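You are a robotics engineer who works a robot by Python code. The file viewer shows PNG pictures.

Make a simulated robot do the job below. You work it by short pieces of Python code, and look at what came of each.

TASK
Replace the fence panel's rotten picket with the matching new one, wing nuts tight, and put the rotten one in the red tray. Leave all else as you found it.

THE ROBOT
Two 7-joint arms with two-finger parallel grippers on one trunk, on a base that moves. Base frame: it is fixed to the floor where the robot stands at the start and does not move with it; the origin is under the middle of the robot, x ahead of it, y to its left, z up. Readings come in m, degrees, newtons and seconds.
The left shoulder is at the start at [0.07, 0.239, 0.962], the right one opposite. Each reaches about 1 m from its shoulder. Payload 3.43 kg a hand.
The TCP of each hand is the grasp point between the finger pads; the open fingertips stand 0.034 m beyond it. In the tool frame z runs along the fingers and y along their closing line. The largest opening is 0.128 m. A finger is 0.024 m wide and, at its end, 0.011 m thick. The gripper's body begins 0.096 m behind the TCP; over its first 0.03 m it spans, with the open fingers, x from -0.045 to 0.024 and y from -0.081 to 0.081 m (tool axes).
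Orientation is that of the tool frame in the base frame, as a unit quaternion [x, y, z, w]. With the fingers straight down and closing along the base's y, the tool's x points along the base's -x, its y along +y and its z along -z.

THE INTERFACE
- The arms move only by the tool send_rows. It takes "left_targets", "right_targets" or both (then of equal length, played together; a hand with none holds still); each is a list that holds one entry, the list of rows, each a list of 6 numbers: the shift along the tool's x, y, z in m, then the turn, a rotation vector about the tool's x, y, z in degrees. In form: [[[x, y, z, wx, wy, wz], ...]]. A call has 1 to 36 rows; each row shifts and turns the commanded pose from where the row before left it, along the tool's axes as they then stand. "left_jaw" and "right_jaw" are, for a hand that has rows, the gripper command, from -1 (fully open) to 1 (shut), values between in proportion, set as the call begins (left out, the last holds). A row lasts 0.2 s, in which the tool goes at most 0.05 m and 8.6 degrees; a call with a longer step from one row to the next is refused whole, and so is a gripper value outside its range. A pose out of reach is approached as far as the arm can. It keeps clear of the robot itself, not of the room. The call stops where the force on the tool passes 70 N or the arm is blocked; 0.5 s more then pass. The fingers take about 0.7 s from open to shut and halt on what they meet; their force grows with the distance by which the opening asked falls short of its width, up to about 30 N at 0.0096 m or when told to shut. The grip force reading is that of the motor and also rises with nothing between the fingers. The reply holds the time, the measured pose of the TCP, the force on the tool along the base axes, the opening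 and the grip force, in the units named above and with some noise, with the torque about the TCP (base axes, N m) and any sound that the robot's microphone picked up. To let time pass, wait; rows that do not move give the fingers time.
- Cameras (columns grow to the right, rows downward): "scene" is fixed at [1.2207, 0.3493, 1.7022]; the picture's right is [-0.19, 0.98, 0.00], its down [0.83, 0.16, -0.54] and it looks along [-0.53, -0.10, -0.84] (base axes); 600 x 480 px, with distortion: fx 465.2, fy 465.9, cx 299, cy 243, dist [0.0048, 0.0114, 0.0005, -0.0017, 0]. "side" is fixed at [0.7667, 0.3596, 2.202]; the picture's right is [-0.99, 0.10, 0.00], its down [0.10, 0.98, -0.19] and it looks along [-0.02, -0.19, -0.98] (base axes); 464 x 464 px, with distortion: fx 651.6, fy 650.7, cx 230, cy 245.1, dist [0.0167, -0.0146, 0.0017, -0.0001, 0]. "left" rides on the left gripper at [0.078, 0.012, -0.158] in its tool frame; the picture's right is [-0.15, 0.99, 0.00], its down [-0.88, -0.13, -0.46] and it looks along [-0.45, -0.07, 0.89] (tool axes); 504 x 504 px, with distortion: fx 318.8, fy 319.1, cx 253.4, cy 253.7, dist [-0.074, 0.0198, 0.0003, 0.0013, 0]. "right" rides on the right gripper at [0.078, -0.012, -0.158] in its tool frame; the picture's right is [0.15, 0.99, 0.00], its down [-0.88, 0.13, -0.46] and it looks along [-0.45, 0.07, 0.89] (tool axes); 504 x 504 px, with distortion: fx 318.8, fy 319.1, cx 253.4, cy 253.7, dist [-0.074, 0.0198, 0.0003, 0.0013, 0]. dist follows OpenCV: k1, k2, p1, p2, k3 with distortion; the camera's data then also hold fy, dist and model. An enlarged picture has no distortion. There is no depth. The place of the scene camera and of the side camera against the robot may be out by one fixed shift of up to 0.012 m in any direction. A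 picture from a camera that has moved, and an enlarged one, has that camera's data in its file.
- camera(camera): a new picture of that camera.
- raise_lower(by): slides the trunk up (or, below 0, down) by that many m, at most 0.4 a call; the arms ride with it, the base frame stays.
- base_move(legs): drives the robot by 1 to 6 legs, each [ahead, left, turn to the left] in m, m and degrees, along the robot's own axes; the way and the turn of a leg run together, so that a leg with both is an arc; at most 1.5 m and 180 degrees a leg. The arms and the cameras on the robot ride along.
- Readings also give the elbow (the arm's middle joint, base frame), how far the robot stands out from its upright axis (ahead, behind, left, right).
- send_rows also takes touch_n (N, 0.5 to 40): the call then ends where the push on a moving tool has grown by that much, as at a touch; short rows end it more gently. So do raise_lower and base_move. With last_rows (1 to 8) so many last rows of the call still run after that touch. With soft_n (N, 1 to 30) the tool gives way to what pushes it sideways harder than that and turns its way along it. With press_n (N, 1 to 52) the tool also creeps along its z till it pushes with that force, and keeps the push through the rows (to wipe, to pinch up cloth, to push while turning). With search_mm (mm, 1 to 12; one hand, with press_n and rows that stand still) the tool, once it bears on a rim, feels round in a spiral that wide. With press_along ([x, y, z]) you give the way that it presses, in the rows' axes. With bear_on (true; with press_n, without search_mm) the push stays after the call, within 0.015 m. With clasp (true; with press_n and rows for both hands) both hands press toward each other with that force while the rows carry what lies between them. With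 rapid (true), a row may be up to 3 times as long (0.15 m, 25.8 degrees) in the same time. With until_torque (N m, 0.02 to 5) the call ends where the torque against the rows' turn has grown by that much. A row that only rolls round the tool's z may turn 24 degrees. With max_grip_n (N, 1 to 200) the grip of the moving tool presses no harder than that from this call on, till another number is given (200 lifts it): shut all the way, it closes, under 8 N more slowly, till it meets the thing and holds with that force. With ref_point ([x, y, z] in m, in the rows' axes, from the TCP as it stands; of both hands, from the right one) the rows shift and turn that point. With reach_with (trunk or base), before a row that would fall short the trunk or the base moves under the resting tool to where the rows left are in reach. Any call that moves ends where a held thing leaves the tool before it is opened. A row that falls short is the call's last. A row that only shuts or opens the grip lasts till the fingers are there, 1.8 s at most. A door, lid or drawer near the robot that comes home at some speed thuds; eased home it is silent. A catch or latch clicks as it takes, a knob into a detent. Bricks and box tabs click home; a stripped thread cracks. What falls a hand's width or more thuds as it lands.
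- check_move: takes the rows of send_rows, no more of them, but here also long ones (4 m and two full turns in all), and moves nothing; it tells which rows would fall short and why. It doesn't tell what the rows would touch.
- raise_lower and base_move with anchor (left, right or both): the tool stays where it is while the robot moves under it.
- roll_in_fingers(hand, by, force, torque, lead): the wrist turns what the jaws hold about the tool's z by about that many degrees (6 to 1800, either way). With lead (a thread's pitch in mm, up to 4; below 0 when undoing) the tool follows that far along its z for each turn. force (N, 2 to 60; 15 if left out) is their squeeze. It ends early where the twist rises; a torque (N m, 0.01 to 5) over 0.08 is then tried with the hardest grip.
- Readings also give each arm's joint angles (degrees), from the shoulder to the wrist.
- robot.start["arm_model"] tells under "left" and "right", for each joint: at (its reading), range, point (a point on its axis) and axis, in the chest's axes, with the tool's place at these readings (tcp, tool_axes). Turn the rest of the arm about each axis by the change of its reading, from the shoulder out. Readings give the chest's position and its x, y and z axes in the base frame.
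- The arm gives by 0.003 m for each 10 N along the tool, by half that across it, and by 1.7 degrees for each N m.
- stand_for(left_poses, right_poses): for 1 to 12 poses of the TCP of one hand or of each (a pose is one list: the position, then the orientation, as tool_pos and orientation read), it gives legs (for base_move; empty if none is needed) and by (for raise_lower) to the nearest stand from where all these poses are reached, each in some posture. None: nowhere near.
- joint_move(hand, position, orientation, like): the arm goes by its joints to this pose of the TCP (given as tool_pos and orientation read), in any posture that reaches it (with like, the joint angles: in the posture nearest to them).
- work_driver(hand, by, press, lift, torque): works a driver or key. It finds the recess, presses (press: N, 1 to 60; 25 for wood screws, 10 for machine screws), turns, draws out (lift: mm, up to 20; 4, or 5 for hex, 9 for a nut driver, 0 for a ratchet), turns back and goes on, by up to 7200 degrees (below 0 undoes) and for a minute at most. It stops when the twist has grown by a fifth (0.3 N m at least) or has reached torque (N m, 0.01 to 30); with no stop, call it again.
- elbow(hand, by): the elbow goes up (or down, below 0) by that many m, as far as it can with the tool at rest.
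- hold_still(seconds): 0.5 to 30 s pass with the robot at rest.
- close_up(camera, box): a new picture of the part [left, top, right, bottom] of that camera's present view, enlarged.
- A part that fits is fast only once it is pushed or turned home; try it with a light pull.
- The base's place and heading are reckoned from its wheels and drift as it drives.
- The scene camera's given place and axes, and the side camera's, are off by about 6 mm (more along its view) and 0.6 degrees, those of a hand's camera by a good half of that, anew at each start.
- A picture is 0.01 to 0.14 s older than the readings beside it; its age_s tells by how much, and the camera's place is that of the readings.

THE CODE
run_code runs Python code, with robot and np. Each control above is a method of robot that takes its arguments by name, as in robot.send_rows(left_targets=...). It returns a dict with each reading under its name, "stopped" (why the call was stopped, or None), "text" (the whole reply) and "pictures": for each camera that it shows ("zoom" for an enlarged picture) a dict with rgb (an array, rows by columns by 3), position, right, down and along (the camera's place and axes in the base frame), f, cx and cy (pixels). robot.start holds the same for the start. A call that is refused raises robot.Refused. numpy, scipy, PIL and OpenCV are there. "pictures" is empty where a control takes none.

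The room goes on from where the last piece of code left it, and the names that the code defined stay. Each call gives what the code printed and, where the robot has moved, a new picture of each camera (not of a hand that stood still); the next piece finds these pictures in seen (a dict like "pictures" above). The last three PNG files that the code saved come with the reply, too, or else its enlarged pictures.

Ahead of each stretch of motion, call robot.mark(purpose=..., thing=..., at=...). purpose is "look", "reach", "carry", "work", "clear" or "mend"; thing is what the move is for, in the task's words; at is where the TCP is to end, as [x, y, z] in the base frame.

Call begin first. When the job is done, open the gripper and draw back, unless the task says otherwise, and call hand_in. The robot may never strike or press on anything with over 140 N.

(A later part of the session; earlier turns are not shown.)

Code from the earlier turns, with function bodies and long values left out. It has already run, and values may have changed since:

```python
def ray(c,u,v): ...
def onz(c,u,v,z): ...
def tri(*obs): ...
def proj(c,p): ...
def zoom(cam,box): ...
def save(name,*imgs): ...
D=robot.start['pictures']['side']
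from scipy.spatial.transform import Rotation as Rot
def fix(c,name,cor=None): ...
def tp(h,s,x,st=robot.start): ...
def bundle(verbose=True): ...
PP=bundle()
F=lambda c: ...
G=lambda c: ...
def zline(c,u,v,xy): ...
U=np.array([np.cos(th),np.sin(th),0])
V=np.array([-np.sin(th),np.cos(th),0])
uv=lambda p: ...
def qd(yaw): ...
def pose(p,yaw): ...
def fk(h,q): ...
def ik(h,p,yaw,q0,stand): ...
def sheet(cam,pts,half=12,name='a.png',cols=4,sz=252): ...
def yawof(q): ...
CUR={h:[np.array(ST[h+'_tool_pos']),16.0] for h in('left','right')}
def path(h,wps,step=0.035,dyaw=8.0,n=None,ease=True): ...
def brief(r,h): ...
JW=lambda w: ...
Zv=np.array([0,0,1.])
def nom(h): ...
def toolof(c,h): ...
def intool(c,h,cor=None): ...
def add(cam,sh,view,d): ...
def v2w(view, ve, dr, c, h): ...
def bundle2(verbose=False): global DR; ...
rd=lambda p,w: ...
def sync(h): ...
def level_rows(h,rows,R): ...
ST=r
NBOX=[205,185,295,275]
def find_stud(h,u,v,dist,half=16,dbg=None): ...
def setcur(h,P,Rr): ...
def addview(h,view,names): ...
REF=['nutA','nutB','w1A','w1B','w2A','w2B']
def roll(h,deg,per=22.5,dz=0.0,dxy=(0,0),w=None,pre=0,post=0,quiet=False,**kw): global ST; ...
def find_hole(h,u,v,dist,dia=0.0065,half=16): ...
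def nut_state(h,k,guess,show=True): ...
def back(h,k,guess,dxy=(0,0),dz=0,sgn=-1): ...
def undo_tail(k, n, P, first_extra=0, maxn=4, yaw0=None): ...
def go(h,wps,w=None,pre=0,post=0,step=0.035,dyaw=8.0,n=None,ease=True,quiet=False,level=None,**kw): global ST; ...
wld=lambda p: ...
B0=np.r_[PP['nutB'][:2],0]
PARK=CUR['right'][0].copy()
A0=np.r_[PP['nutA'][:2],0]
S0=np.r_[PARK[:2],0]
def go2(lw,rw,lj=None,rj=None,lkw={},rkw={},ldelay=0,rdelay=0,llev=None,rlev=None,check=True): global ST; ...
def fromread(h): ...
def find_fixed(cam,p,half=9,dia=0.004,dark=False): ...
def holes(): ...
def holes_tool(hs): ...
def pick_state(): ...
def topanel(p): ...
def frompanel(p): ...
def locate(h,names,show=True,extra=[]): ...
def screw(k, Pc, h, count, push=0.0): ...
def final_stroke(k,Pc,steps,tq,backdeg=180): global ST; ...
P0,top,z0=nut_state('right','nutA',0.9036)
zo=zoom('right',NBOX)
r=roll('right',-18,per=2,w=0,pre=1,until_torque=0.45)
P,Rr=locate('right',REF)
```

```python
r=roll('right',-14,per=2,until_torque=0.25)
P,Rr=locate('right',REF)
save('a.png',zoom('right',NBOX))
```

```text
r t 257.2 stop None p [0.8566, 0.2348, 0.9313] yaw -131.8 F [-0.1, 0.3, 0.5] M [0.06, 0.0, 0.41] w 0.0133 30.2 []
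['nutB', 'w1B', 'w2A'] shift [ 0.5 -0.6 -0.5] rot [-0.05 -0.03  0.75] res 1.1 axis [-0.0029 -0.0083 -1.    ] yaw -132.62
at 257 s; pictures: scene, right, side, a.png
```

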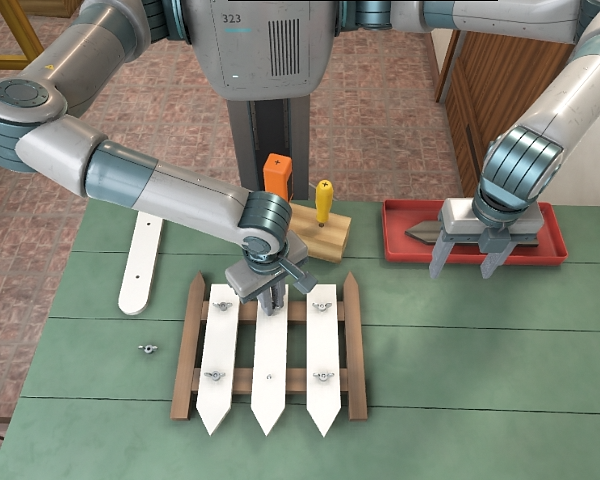

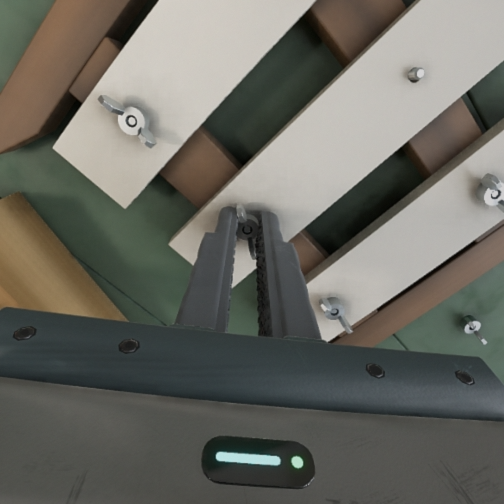

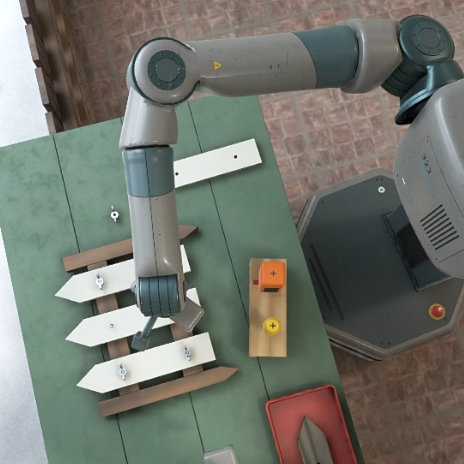

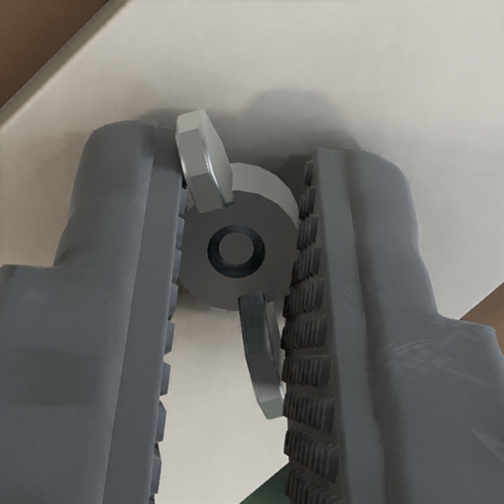

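```python
PAN=[Rot.from_euler('z',0.25,degrees=True),np.array([0.0002,-0.0005,0])]
u,v=proj(G(D),S0+Zv*0.87);zs=zoom('side',[u-15,v-15,u+15,v+15]);pk=onz(G(zs),241,243,0.8702);print(pk,PARK)
wa,wb=onz(G(zs),203,107,0.88),onz(G(zs),259,352,0.88);YK=float(np.degrees(np.arctan2(*(wb-wa)[[1,0]])))-180;print(YK)
K0=pk*[1,1,0]
robot.mark(purpose='clear',thing='near wing nut',at=list(rd(A0+Zv*0.97,'R2')))
r=go('right',[],w=0.046,pre=1)
Rr=fromread('right');y=CUR['right'][1];a0=CUR['right'][0]*[1,1,0]
robot.mark(purpose='reach',thing='far wing nut',at=list(rd(K0+Zv*0.898,'R2')))
r=go('right',[(a0*0.97+K0*0.03+Zv*0.972,y+10),(a0*0.15+K0*0.85+Zv*0.965,YK-6),(K0+Zv*0.922,YK)],step=0.028,level=Rr)
def see_nut(p):
    c=robot.camera(camera='right')['pictures']['right'];pt,R=toolof(c,'right');ct=fix(c,'right');q=rd(p,'R2')
    f=find_hole('right',*proj(ct,q),(q-ct['position'])@ct['along']);return pt,R,f,q
pt,R,f,q=see_nut(pk);print(f[1:],proj(fix(f[0],'right'),q),pt)
save('a.png',f[0],zoom('right',[205,170,295,260]),zs)
```

```text
[0.9696 0.0236 0.8702] [0.9705 0.0219 0.8971]
-81.63629488364765
r t 257.7 stop None p [0.8566, 0.2348, 0.9314] yaw -132.2 F [-0.7, -0.2, -0.1] M [0.02, -0.01, 0.01] w 0.0459 0.1 []
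r t 261.2 stop None p [0.9673, 0.0275, 0.9188] yaw -81.5 F [0.3, -0.6, 0.7] M [0.03, -0.01, 0.02] w 0.0459 0.0 []
(np.float64(250.785400390625), np.float64(298.7643127441406), np.float64(138.7743682861328)) [247.417  256.1516] [0.9678 0.0258 0.9198]
at 261 s; pictures: scene, right, side, a.png
```

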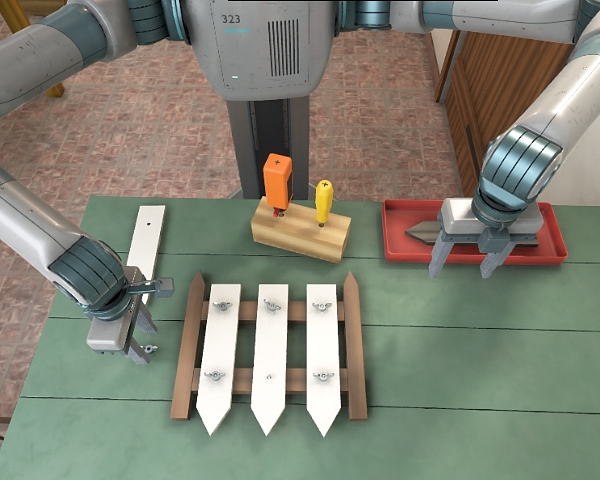

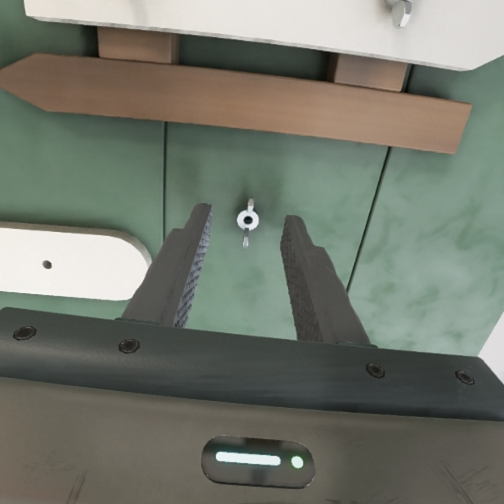

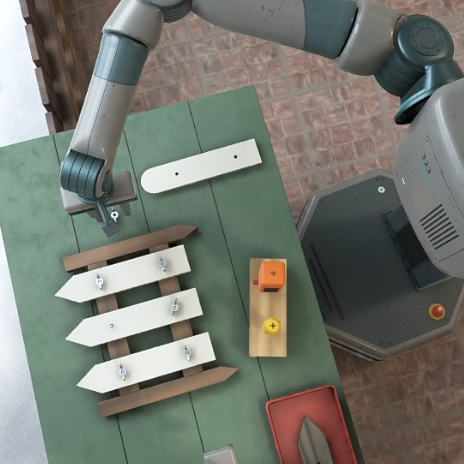

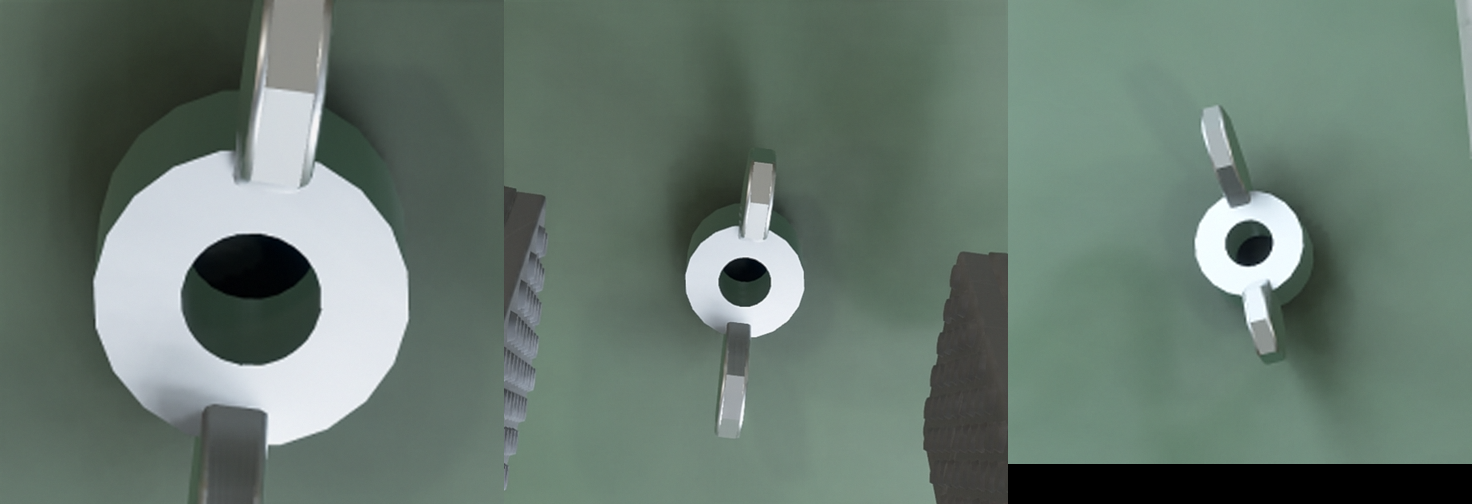

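```python
g=onz(fix(f[0],'right'),f[1],f[2],0.8700);print(g)
CUR['right']=[np.r_[pt[:2],0.9195],float(yawof(R.as_quat()))];y=CUR['right'][1]+2
r=go('right',[(np.r_[g[:2],0.8978],y)],step=0.008,w=0.028,level=R)
f=find_hole('right',247,230,0.2);e=onz(intool(f[0],'right'),f[1],f[2],0.028);print(f[1:],e)
if np.abs(e[:2]).max()<0.0013 and r['right_force'][2]<2.5:
    r=go('right',[],w=0,pre=1)
    f=find_hole('right',247,230,0.2);print(f[1:])
save('a.png',f[0],zoom('right',NBOX))
```

```text
[0.9684 0.0251 0.87  ]
r t 262.2 stop None p [0.9668, 0.025, 0.8985] yaw -79.4 F [0.5, -1.4, 0.0] M [0.01, 0.0, -0.01] w 0.0282 0.1 []
(np.float64(289.1024932861328), np.float64(242.21653747558594), np.float64(151.8031768798828)) [0.0011 0.0013 0.028 ]
at 262 s; pictures: scene, right, side, a.png
```

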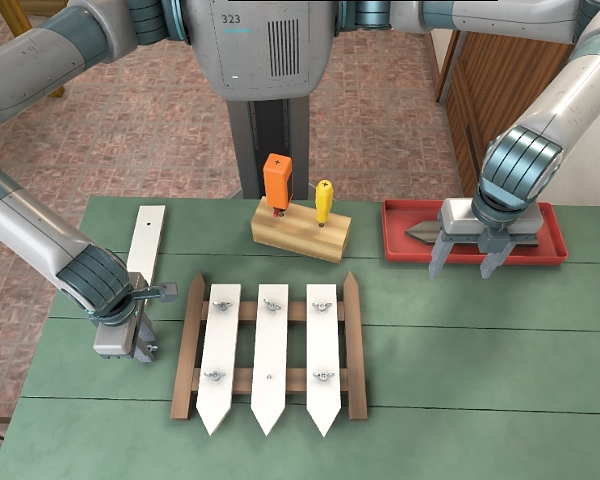

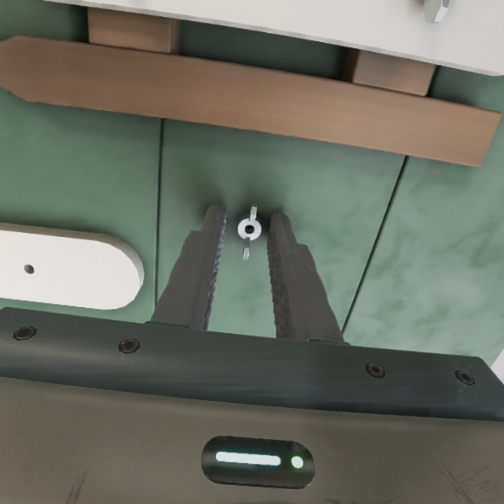

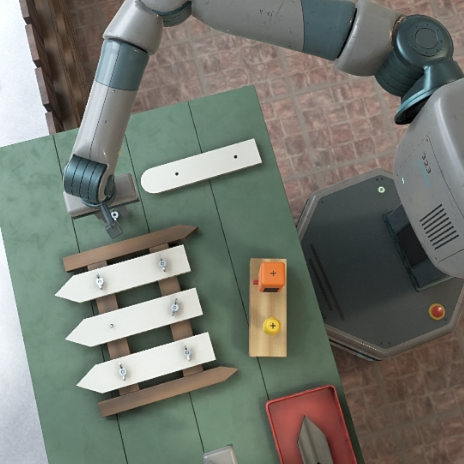

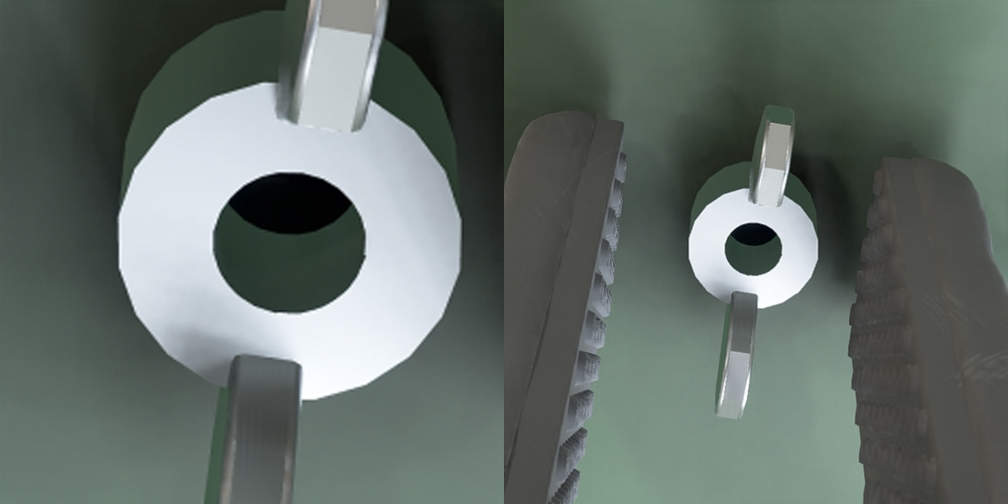

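```python
r=go('right',[],w=0,pre=1)
f=find_hole('right',247,230,0.2);print(f[1:]);zg=f[0]
assert 0.012<r['right_grip_width']<0.016
Rr=PAN[0].inv()*fromread('right');setcur('right',topanel(CUR['right'][0]),Rr);k0=CUR['right'][0]*[1,1,0];y=CUR['right'][1];YB=-72.0
robot.mark(purpose='carry',thing='far wing nut',at=list(rd(frompanel(B0)+Zv*0.937,'R2')))
r=go('right',[(k0*0.95+B0*0.05+Zv*0.955,y+2),(k0*0.5+B0*0.5+Zv*0.98,y+4),(k0*0.05+B0*0.95+Zv*0.966,YB),(B0+Zv*0.945,YB)],step=0.026,level=Rr)
P,Rr=locate('right',['nutA','w2A','w2B']);print((P-PP['nutB'])*1000)
save('a.png',zg,zoom('right',[231,214,263,246]),zoom('right',NBOX))
```

```text
r t 262.8 stop None p [0.9669, 0.0253, 0.8984] yaw -79.2 F [0.1, -0.4, -0.2] M [0.0, -0.05, -0.01] w 0.0139 30.4 []
(np.float64(254.13841247558594), np.float64(248.0575408935547), np.float64(151.49786376953125))
r t 266.2 stop None p [0.9833, 0.26, 0.9461] yaw -71.2 F [-0.9, -0.2, 0.7] M [0.01, 0.01, 0.0] w 0.0139 29.9 []
['nutA', 'w2A', 'w2B'] shift [ 0.8 -1.1  0.2] rot [-0.07 -0.02 -0.19] res 1.1 axis [ 0.0069 -0.0033 -1.    ] yaw -72.16
[-0.006   0.4672 43.3422]
at 266 s; pictures: scene, right, side, a.png
```

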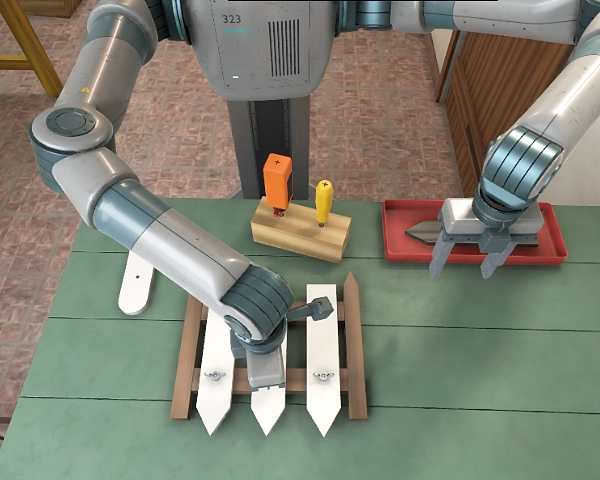

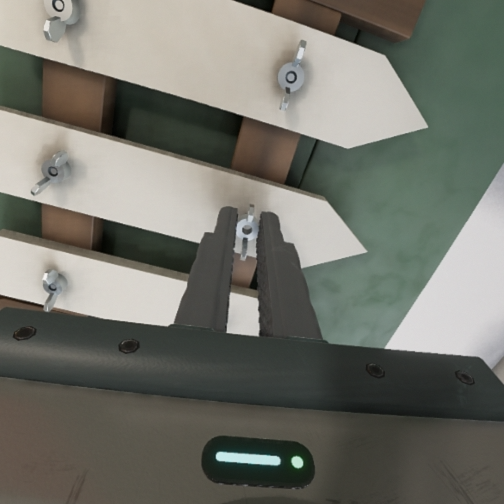

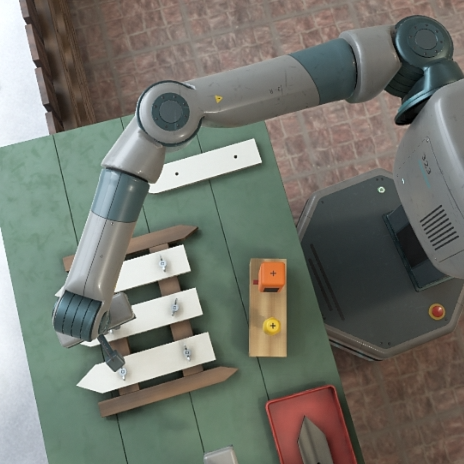

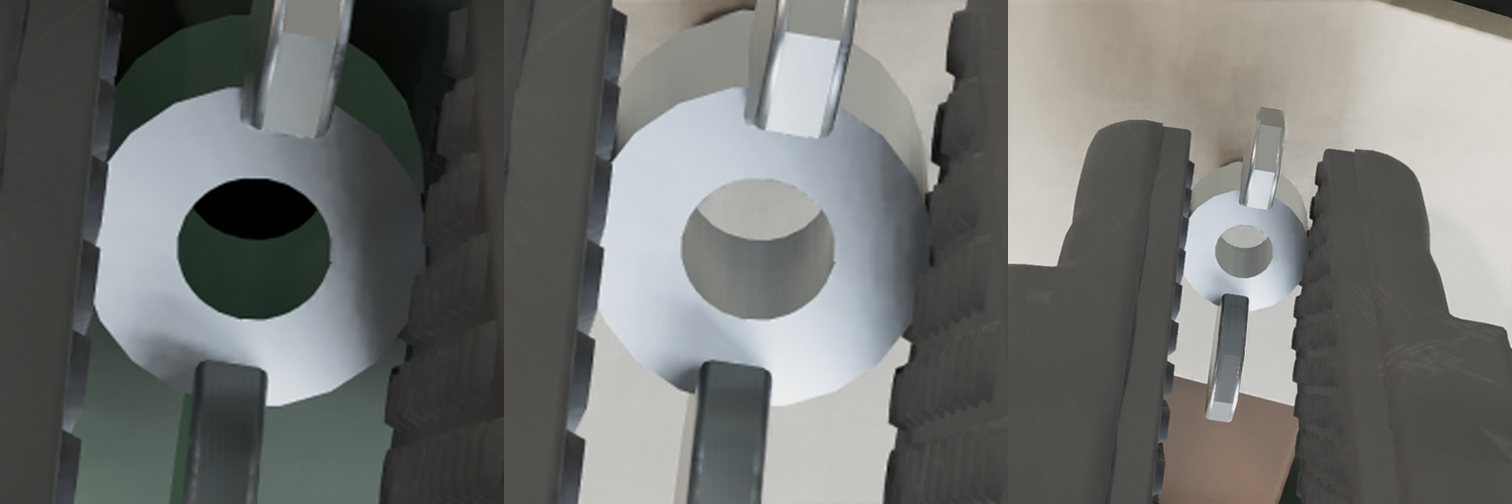

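```python
setcur('right',P,Rr);y=CUR['right'][1];t0=B0+[0.0001,-0.0002,0]
r=go('right',[(t0+Zv*0.9435,y),(t0+Zv*0.9335,y)],step=0.0015,ease=False,level=Rr,touch_n=4)
P,Rr=locate('right',['nutA','w2A','w2B']);print((P-PP['nutB'])*1000)
save('a.png',zoom('right',[231,214,263,246]),zoom('right',NBOX))
```

```text
r t 268.5 stop stopped in row 9 (right hand): the force on the tool changed by as much as was asked; the commanded pose now lies on the row's line, as far along as the tool got p [0.9845, 0.2593, 0.9362] yaw -71.2 F [-2.5, -0.8, 0.4] M [-0.06, 0.0, 0.04] w 0.0139 30.0 []
['nutA', 'w2B'] shift [-0.9  0.6  1. ] rot [-0.    0.01 -0.2 ] res 0.1 axis [-0.0044  0.0033 -1.    ] yaw -72.14
[ 0.1928 -0.2527 34.8045]
at 269 s; pictures: scene, right, side, a.png
```

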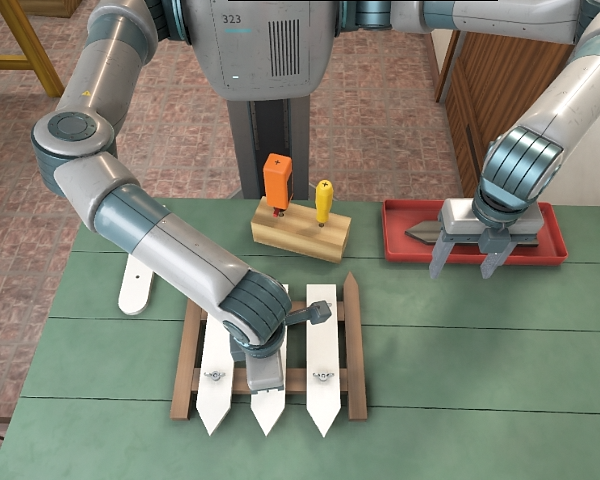

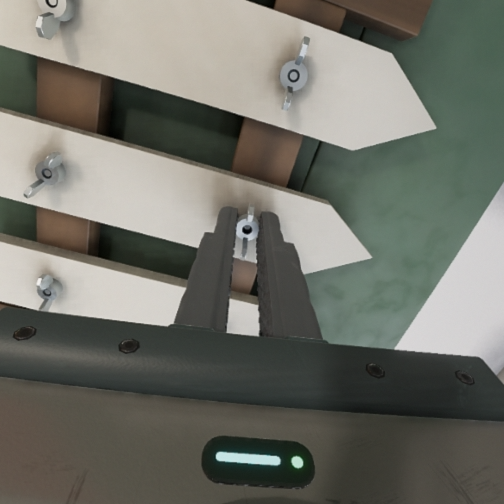

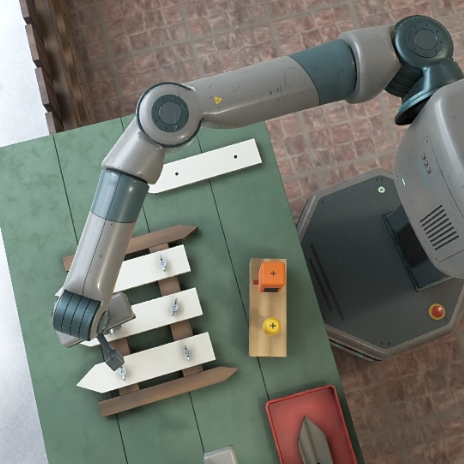

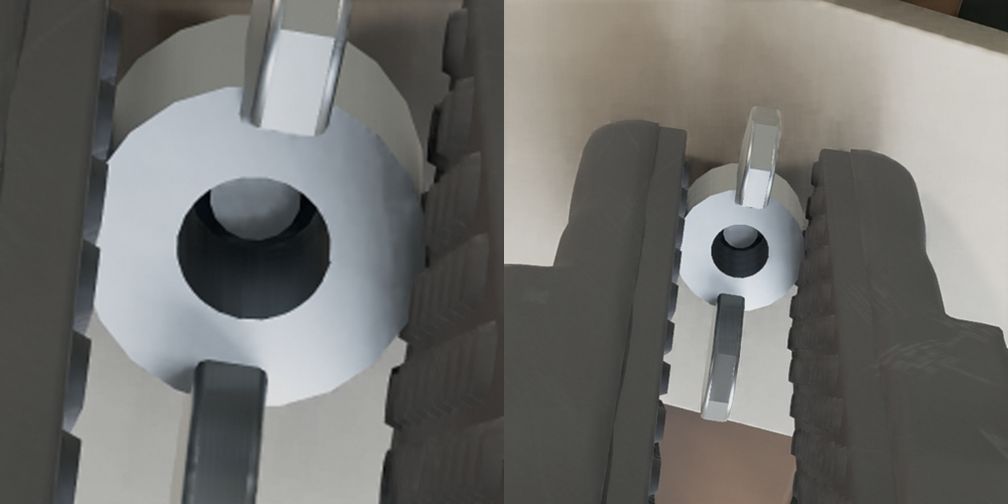

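```python
robot.mark(purpose='work',thing='far wing nut',at=list(rd(frompanel(B0)+Zv*0.931,'R2')))
setcur('right',P,Rr)
r=roll('right',-180,dz=-0.0015,until_torque=0.25)
Pc=P+[0,0,-0.0015];Pc[:2]=PP['nutB'][:2]+0.3*(P-PP['nutB'])[:2]
if not r['stopped']:Pc,hB=screw('nutB',Pc,0.005,3,push=0.0005)
```

```text
r t 270.7 stop None p [0.983, 0.2575, 0.935] yaw 108.8 F [-0.2, -1.7, 3.4] M [0.03, -0.06, 0.05] w 0.0139 30.3 []
  tcp-stud mm [-0.1 -1.6 32.8] yaw -72.0 hub top over stud mm 5.3
r t 276.2 stop None p [0.9845, 0.2583, 0.9335] yaw 109.0 F [-1.9, 2.2, -0.5] M [0.17, -0.01, 0.04] w 0.014 30.1 []
  tcp-stud mm [ 0.8  0.2 31.3] yaw -71.7 hub top over stud mm None
r t 281.5 stop None p [0.984, 0.2579, 0.9328] yaw 109.1 F [2.9, -0.5, 0.3] M [0.03, -0.14, 0.07] w 0.0137 30.2 []
  tcp-stud mm [ 0.4 -0.3 32.6] yaw -72.2 hub top over stud mm None
r t 286.8 stop None p [0.9844, 0.2585, 0.936] yaw 108.6 F [-0.2, -2.2, -0.7] M [-0.04, 0.01, 0.03] w 0.0137 29.7 []
at 287 s; pictures: scene, right, side, a.png
```

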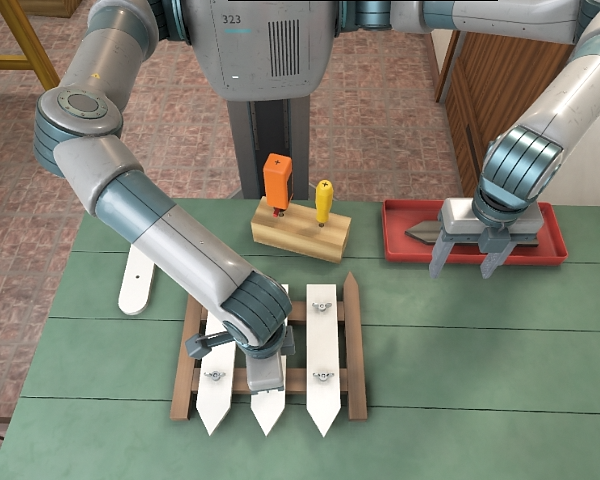

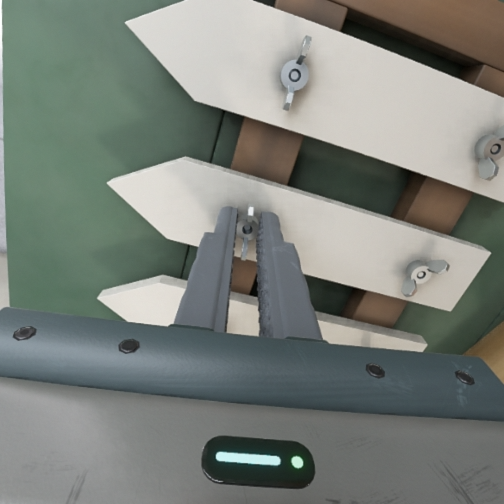

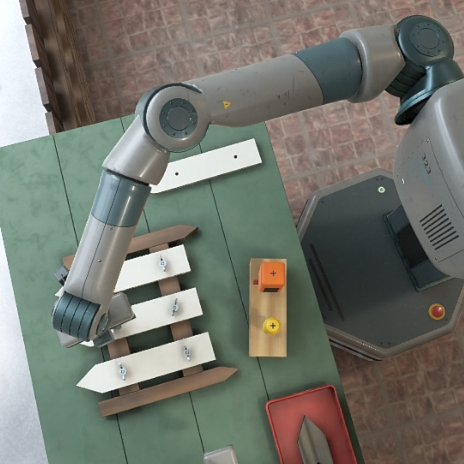

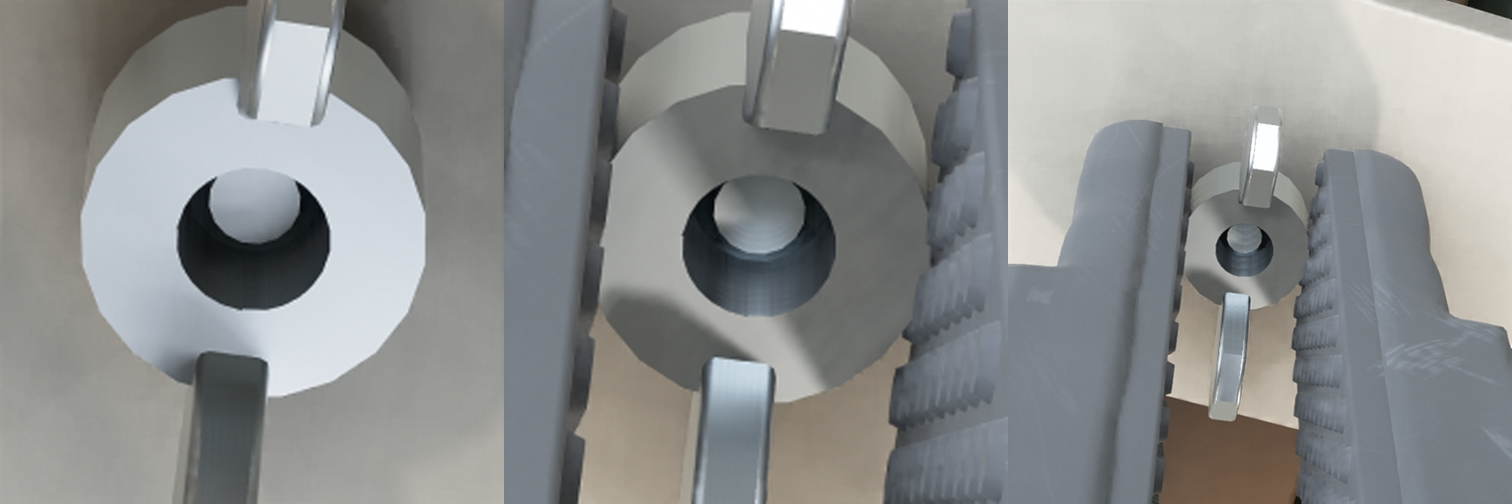

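```python
Pc,hB=screw('nutB',Pc,0.0035,5)
if not ST['stopped']:Pc=final_stroke('nutB',Pc,[22.5]*6+[17,12,8,6,5],0.3)
```

```text
tcp-stud mm [ 0.8 -1.1 32.6] yaw -72.1 hub top over stud mm None
r t 292.1 stop None p [0.9836, 0.2593, 0.9336] yaw 108.8 F [-0.4, 1.1, 1.2] M [-0.05, -0.04, 0.02] w 0.0139 29.8 []
  tcp-stud mm [ 0.5  0.5 30.9] yaw -72.0 hub top over stud mm None
r t 297.4 stop None p [0.9837, 0.2587, 0.932] yaw 108.8 F [0.6, -1.8, 2.3] M [-0.09, -0.09, 0.08] w 0.0139 30.2 []
  tcp-stud mm [ 0.4 -0.4 30.5] yaw -72.2 hub top over stud mm 3.0
r t 302.8 stop None p [0.9838, 0.2582, 0.9327] yaw 108.7 F [3.8, -0.9, 0.6] M [-0.01, 0.01, 0.03] w 0.0138 30.1 []
  tcp-stud mm [ 0.4  0.4 29.8] yaw -72.2 hub top over stud mm 2.3
r t 308.1 stop None p [0.9836, 0.258, 0.9316] yaw 108.6 F [2.4, -2.8, 3.3] M [-0.06, -0.05, 0.04] w 0.014 29.8 []
  tcp-stud mm [ 0.  -0.1 28.9] yaw -72.1 hub top over stud mm 1.9
r t 313.8 stop None p [0.9852, 0.2579, 0.9295] yaw 108.6 F [2.5, -3.1, 0.9] M [-0.04, -0.02, 0.01] w 0.0143 29.6 []
  tcp-stud mm [-0.6  0.4 27.7] yaw -72.3 hub top over stud mm 1.5
r t 319.7 stop None p [0.9837, 0.2591, 0.9306] yaw 105.8 F [-0.6, -1.1, -0.5] M [0.0, 0.01, 0.09] w 0.0136 30.4 []
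['nutA', 'nutB', 'w1A', 'w1B'] shift [ 1.3 -1.   1. ] rot [ 0.05 -0.04 -0.32] res 0.6 axis [-0.004   0.0016 -1.    ] yaw 104.86
at 320 s; pictures: scene, right, side, a.png
```

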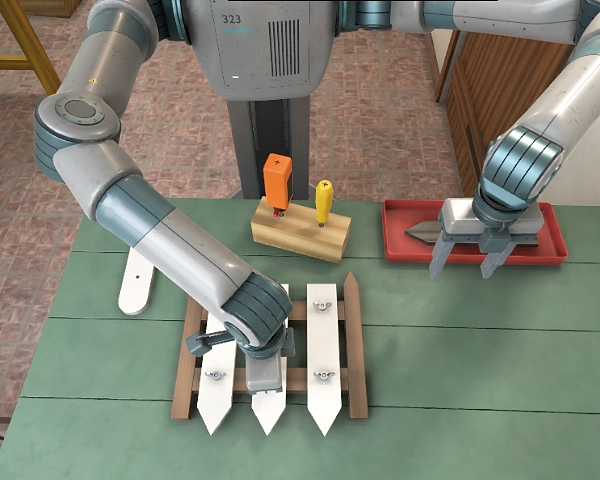

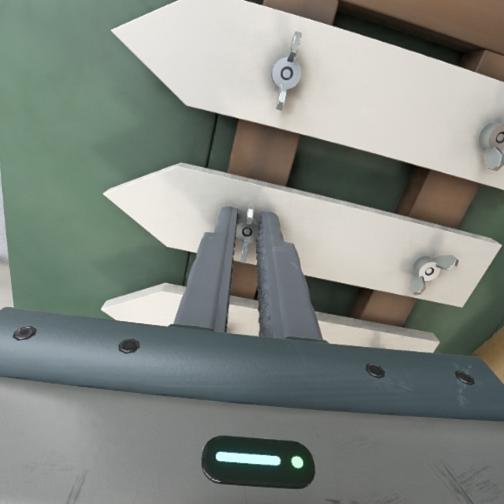

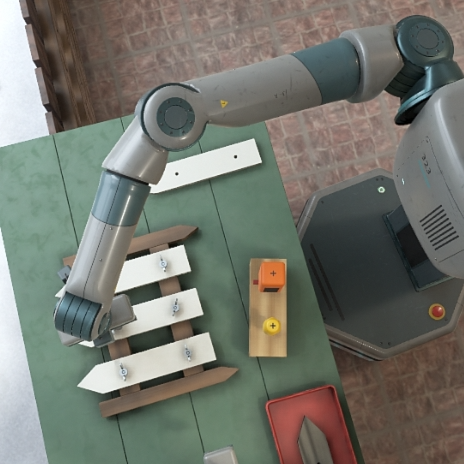

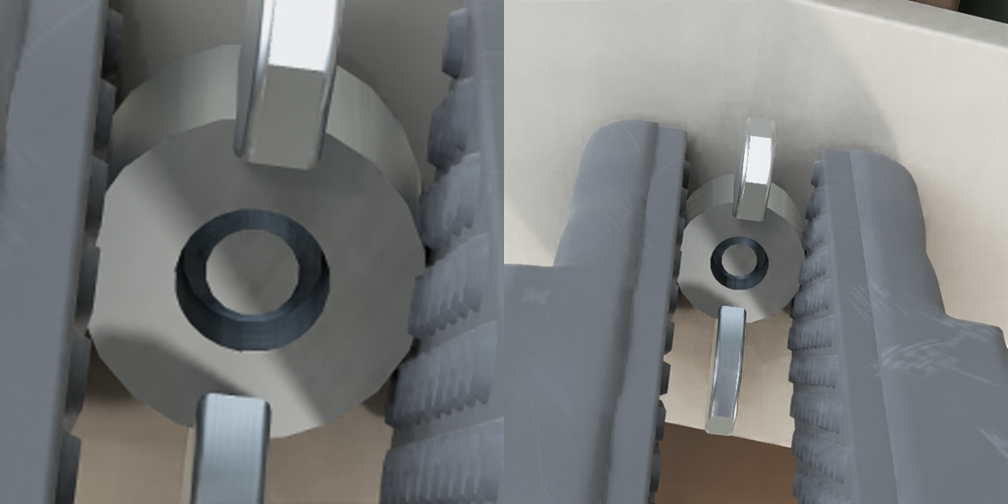

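```python
P=CUR['right'][0];print((P-PP['nutB'])*1000)
r=roll('right',162.5,per=23.9,w=0.046,pre=1,dz=0.0295-(P-PP['nutB'])[2])
P0,top,z0=nut_state('right','nutB',0.9036);zo=zoom('right',NBOX)
assert np.abs((P0-PP['nutB'])[:2]).max()<0.002
r=roll('right',-36,per=2,w=0,pre=1,until_torque=0.44)
P,Rr=locate('right',REF)
save('a.png',zo,zoom('right',NBOX))
```

```text
[ 0.2305 -0.6623 27.7778]
r t 322.1 stop None p [0.9831, 0.2585, 0.9306] yaw -91.6 F [-0.7, 0.4, -0.3] M [0.0, 0.04, 0.01] w 0.0459 0.0 []
  tcp-stud mm [ 0.8 -0.8 29.4] yaw -92.7 hub top over stud mm 1.0
r t 330.2 stop None p [0.9833, 0.2585, 0.9306] yaw -126.9 F [-0.2, -1.8, 0.1] M [0.07, 0.06, 0.39] w 0.0133 29.5 []
['w2A', 'w2B'] shift [-0.4 -0.4  0.1] rot [0.   0.   0.15] res 0.0 axis [-0.0014 -0.0008 -1.    ] yaw -127.52
at 330 s; pictures: scene, right, side, a.png
```

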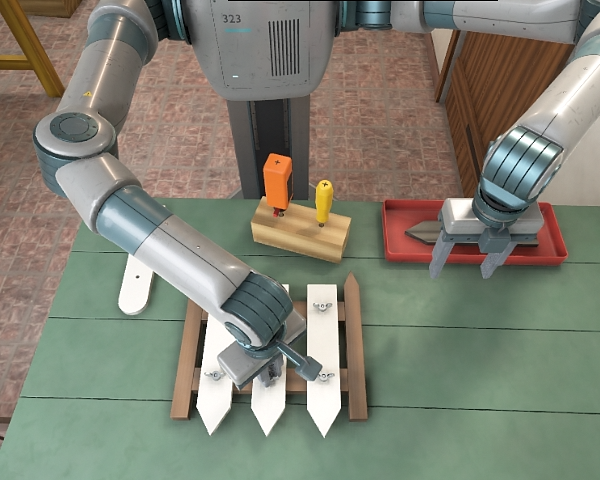

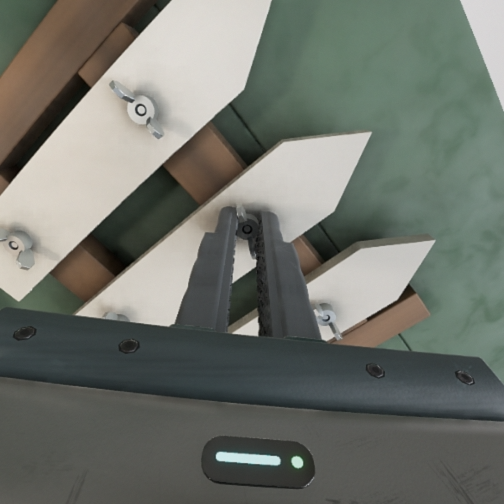

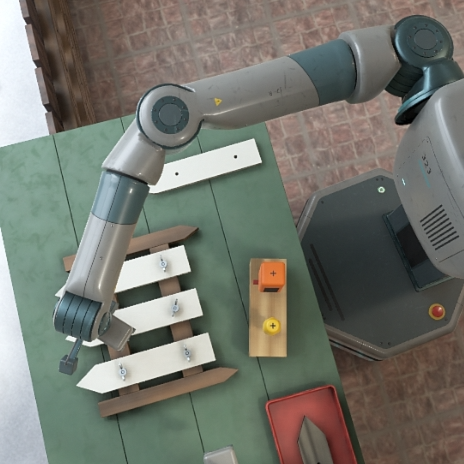

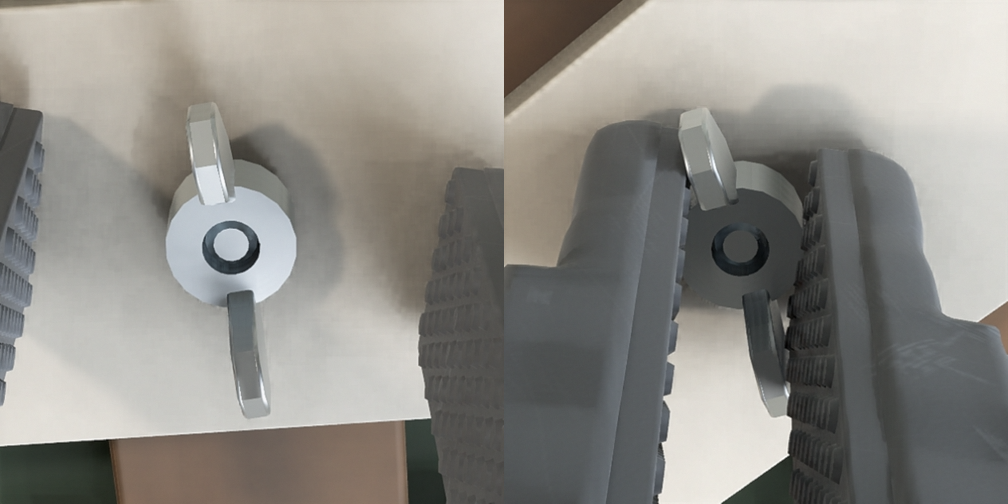

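```python
END=U*0.86-V*0.18+Zv*1.08
robot.mark(purpose='clear',thing='far wing nut',at=list(rd(END,'R2')))
setcur('right',P,Rr);y=CUR['right'][1]
r=go('right',[(B0+Zv*0.99,y),(END,y)],w=0.06,pre=1)
save('a.png',zoom('scene',[160,255,385,445]),zoom('side',[45,215,250,420]))
save('b.png',zoom('scene',[252,286,345,330]),zoom('scene',[248,355,345,398]))
save('c.png',zoom('scene',[230,140,580,300]))
for k in REF:
    f=find_fixed('side',PP[k]);print(k,None if f[1] is None else ((onz(*f,PP[k][2])-PP[k])*1000).round(1))
```

```text
r t 334.0 stop None p [0.8754, -0.0298, 1.0808] yaw -127.5 F [0.9, 0.0, -0.2] M [-0.04, 0.0, 0.04] w 0.0597 0.1 []
nutA [-0.6  0.9  0. ]
nutB [-0.6  1.7  0. ]
w1A [-0.1  1.   0. ]
w1B [-0.1  2.   0. ]
w2A [-1.4  1.1 -0. ]
w2B [-1.   1.8  0. ]
at 334 s; pictures: scene, right, side, a.png, b.png, c.png
```

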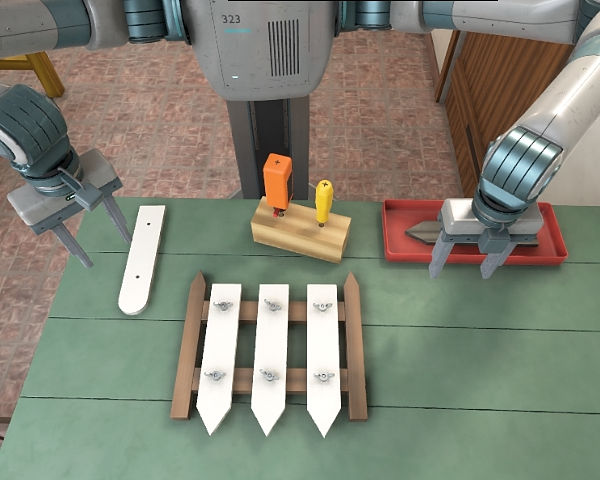

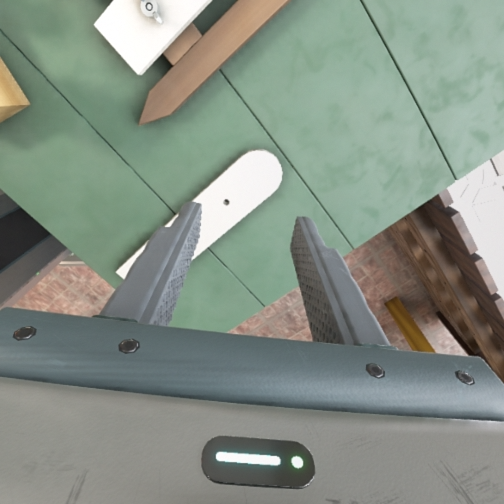

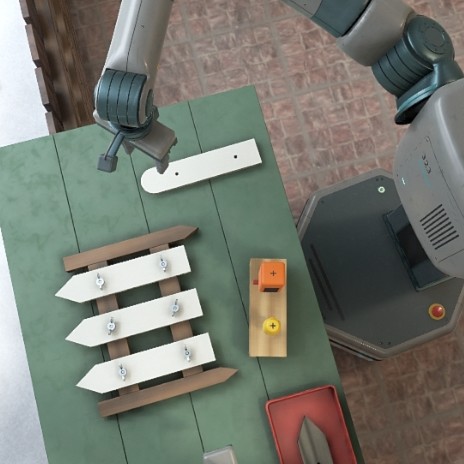

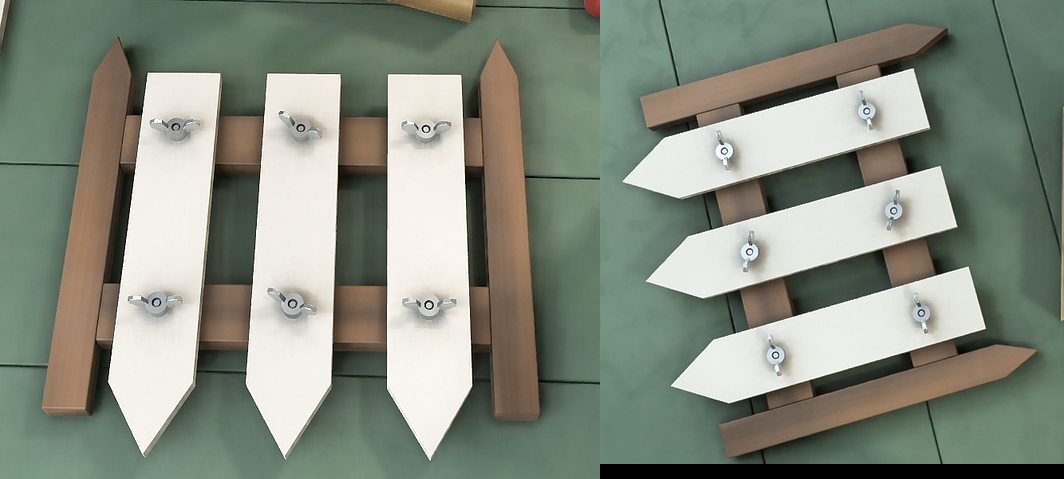

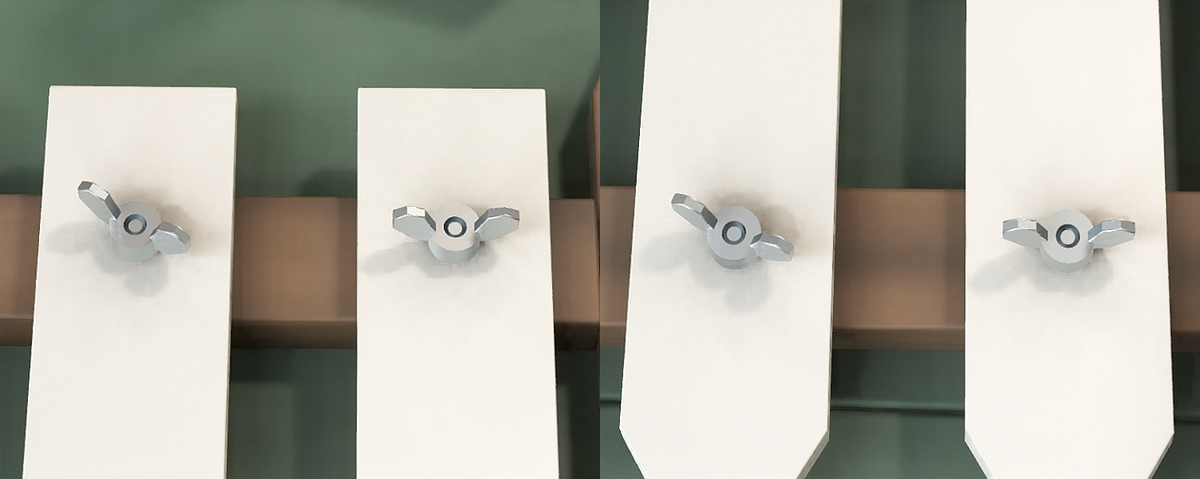

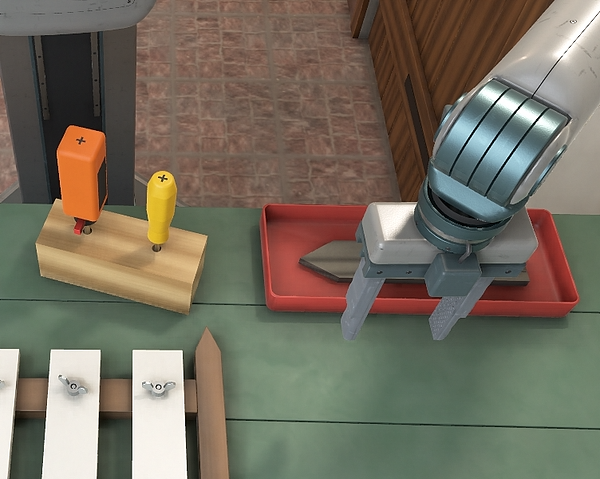

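Request:
hand_in()

```text
Handed in.
```

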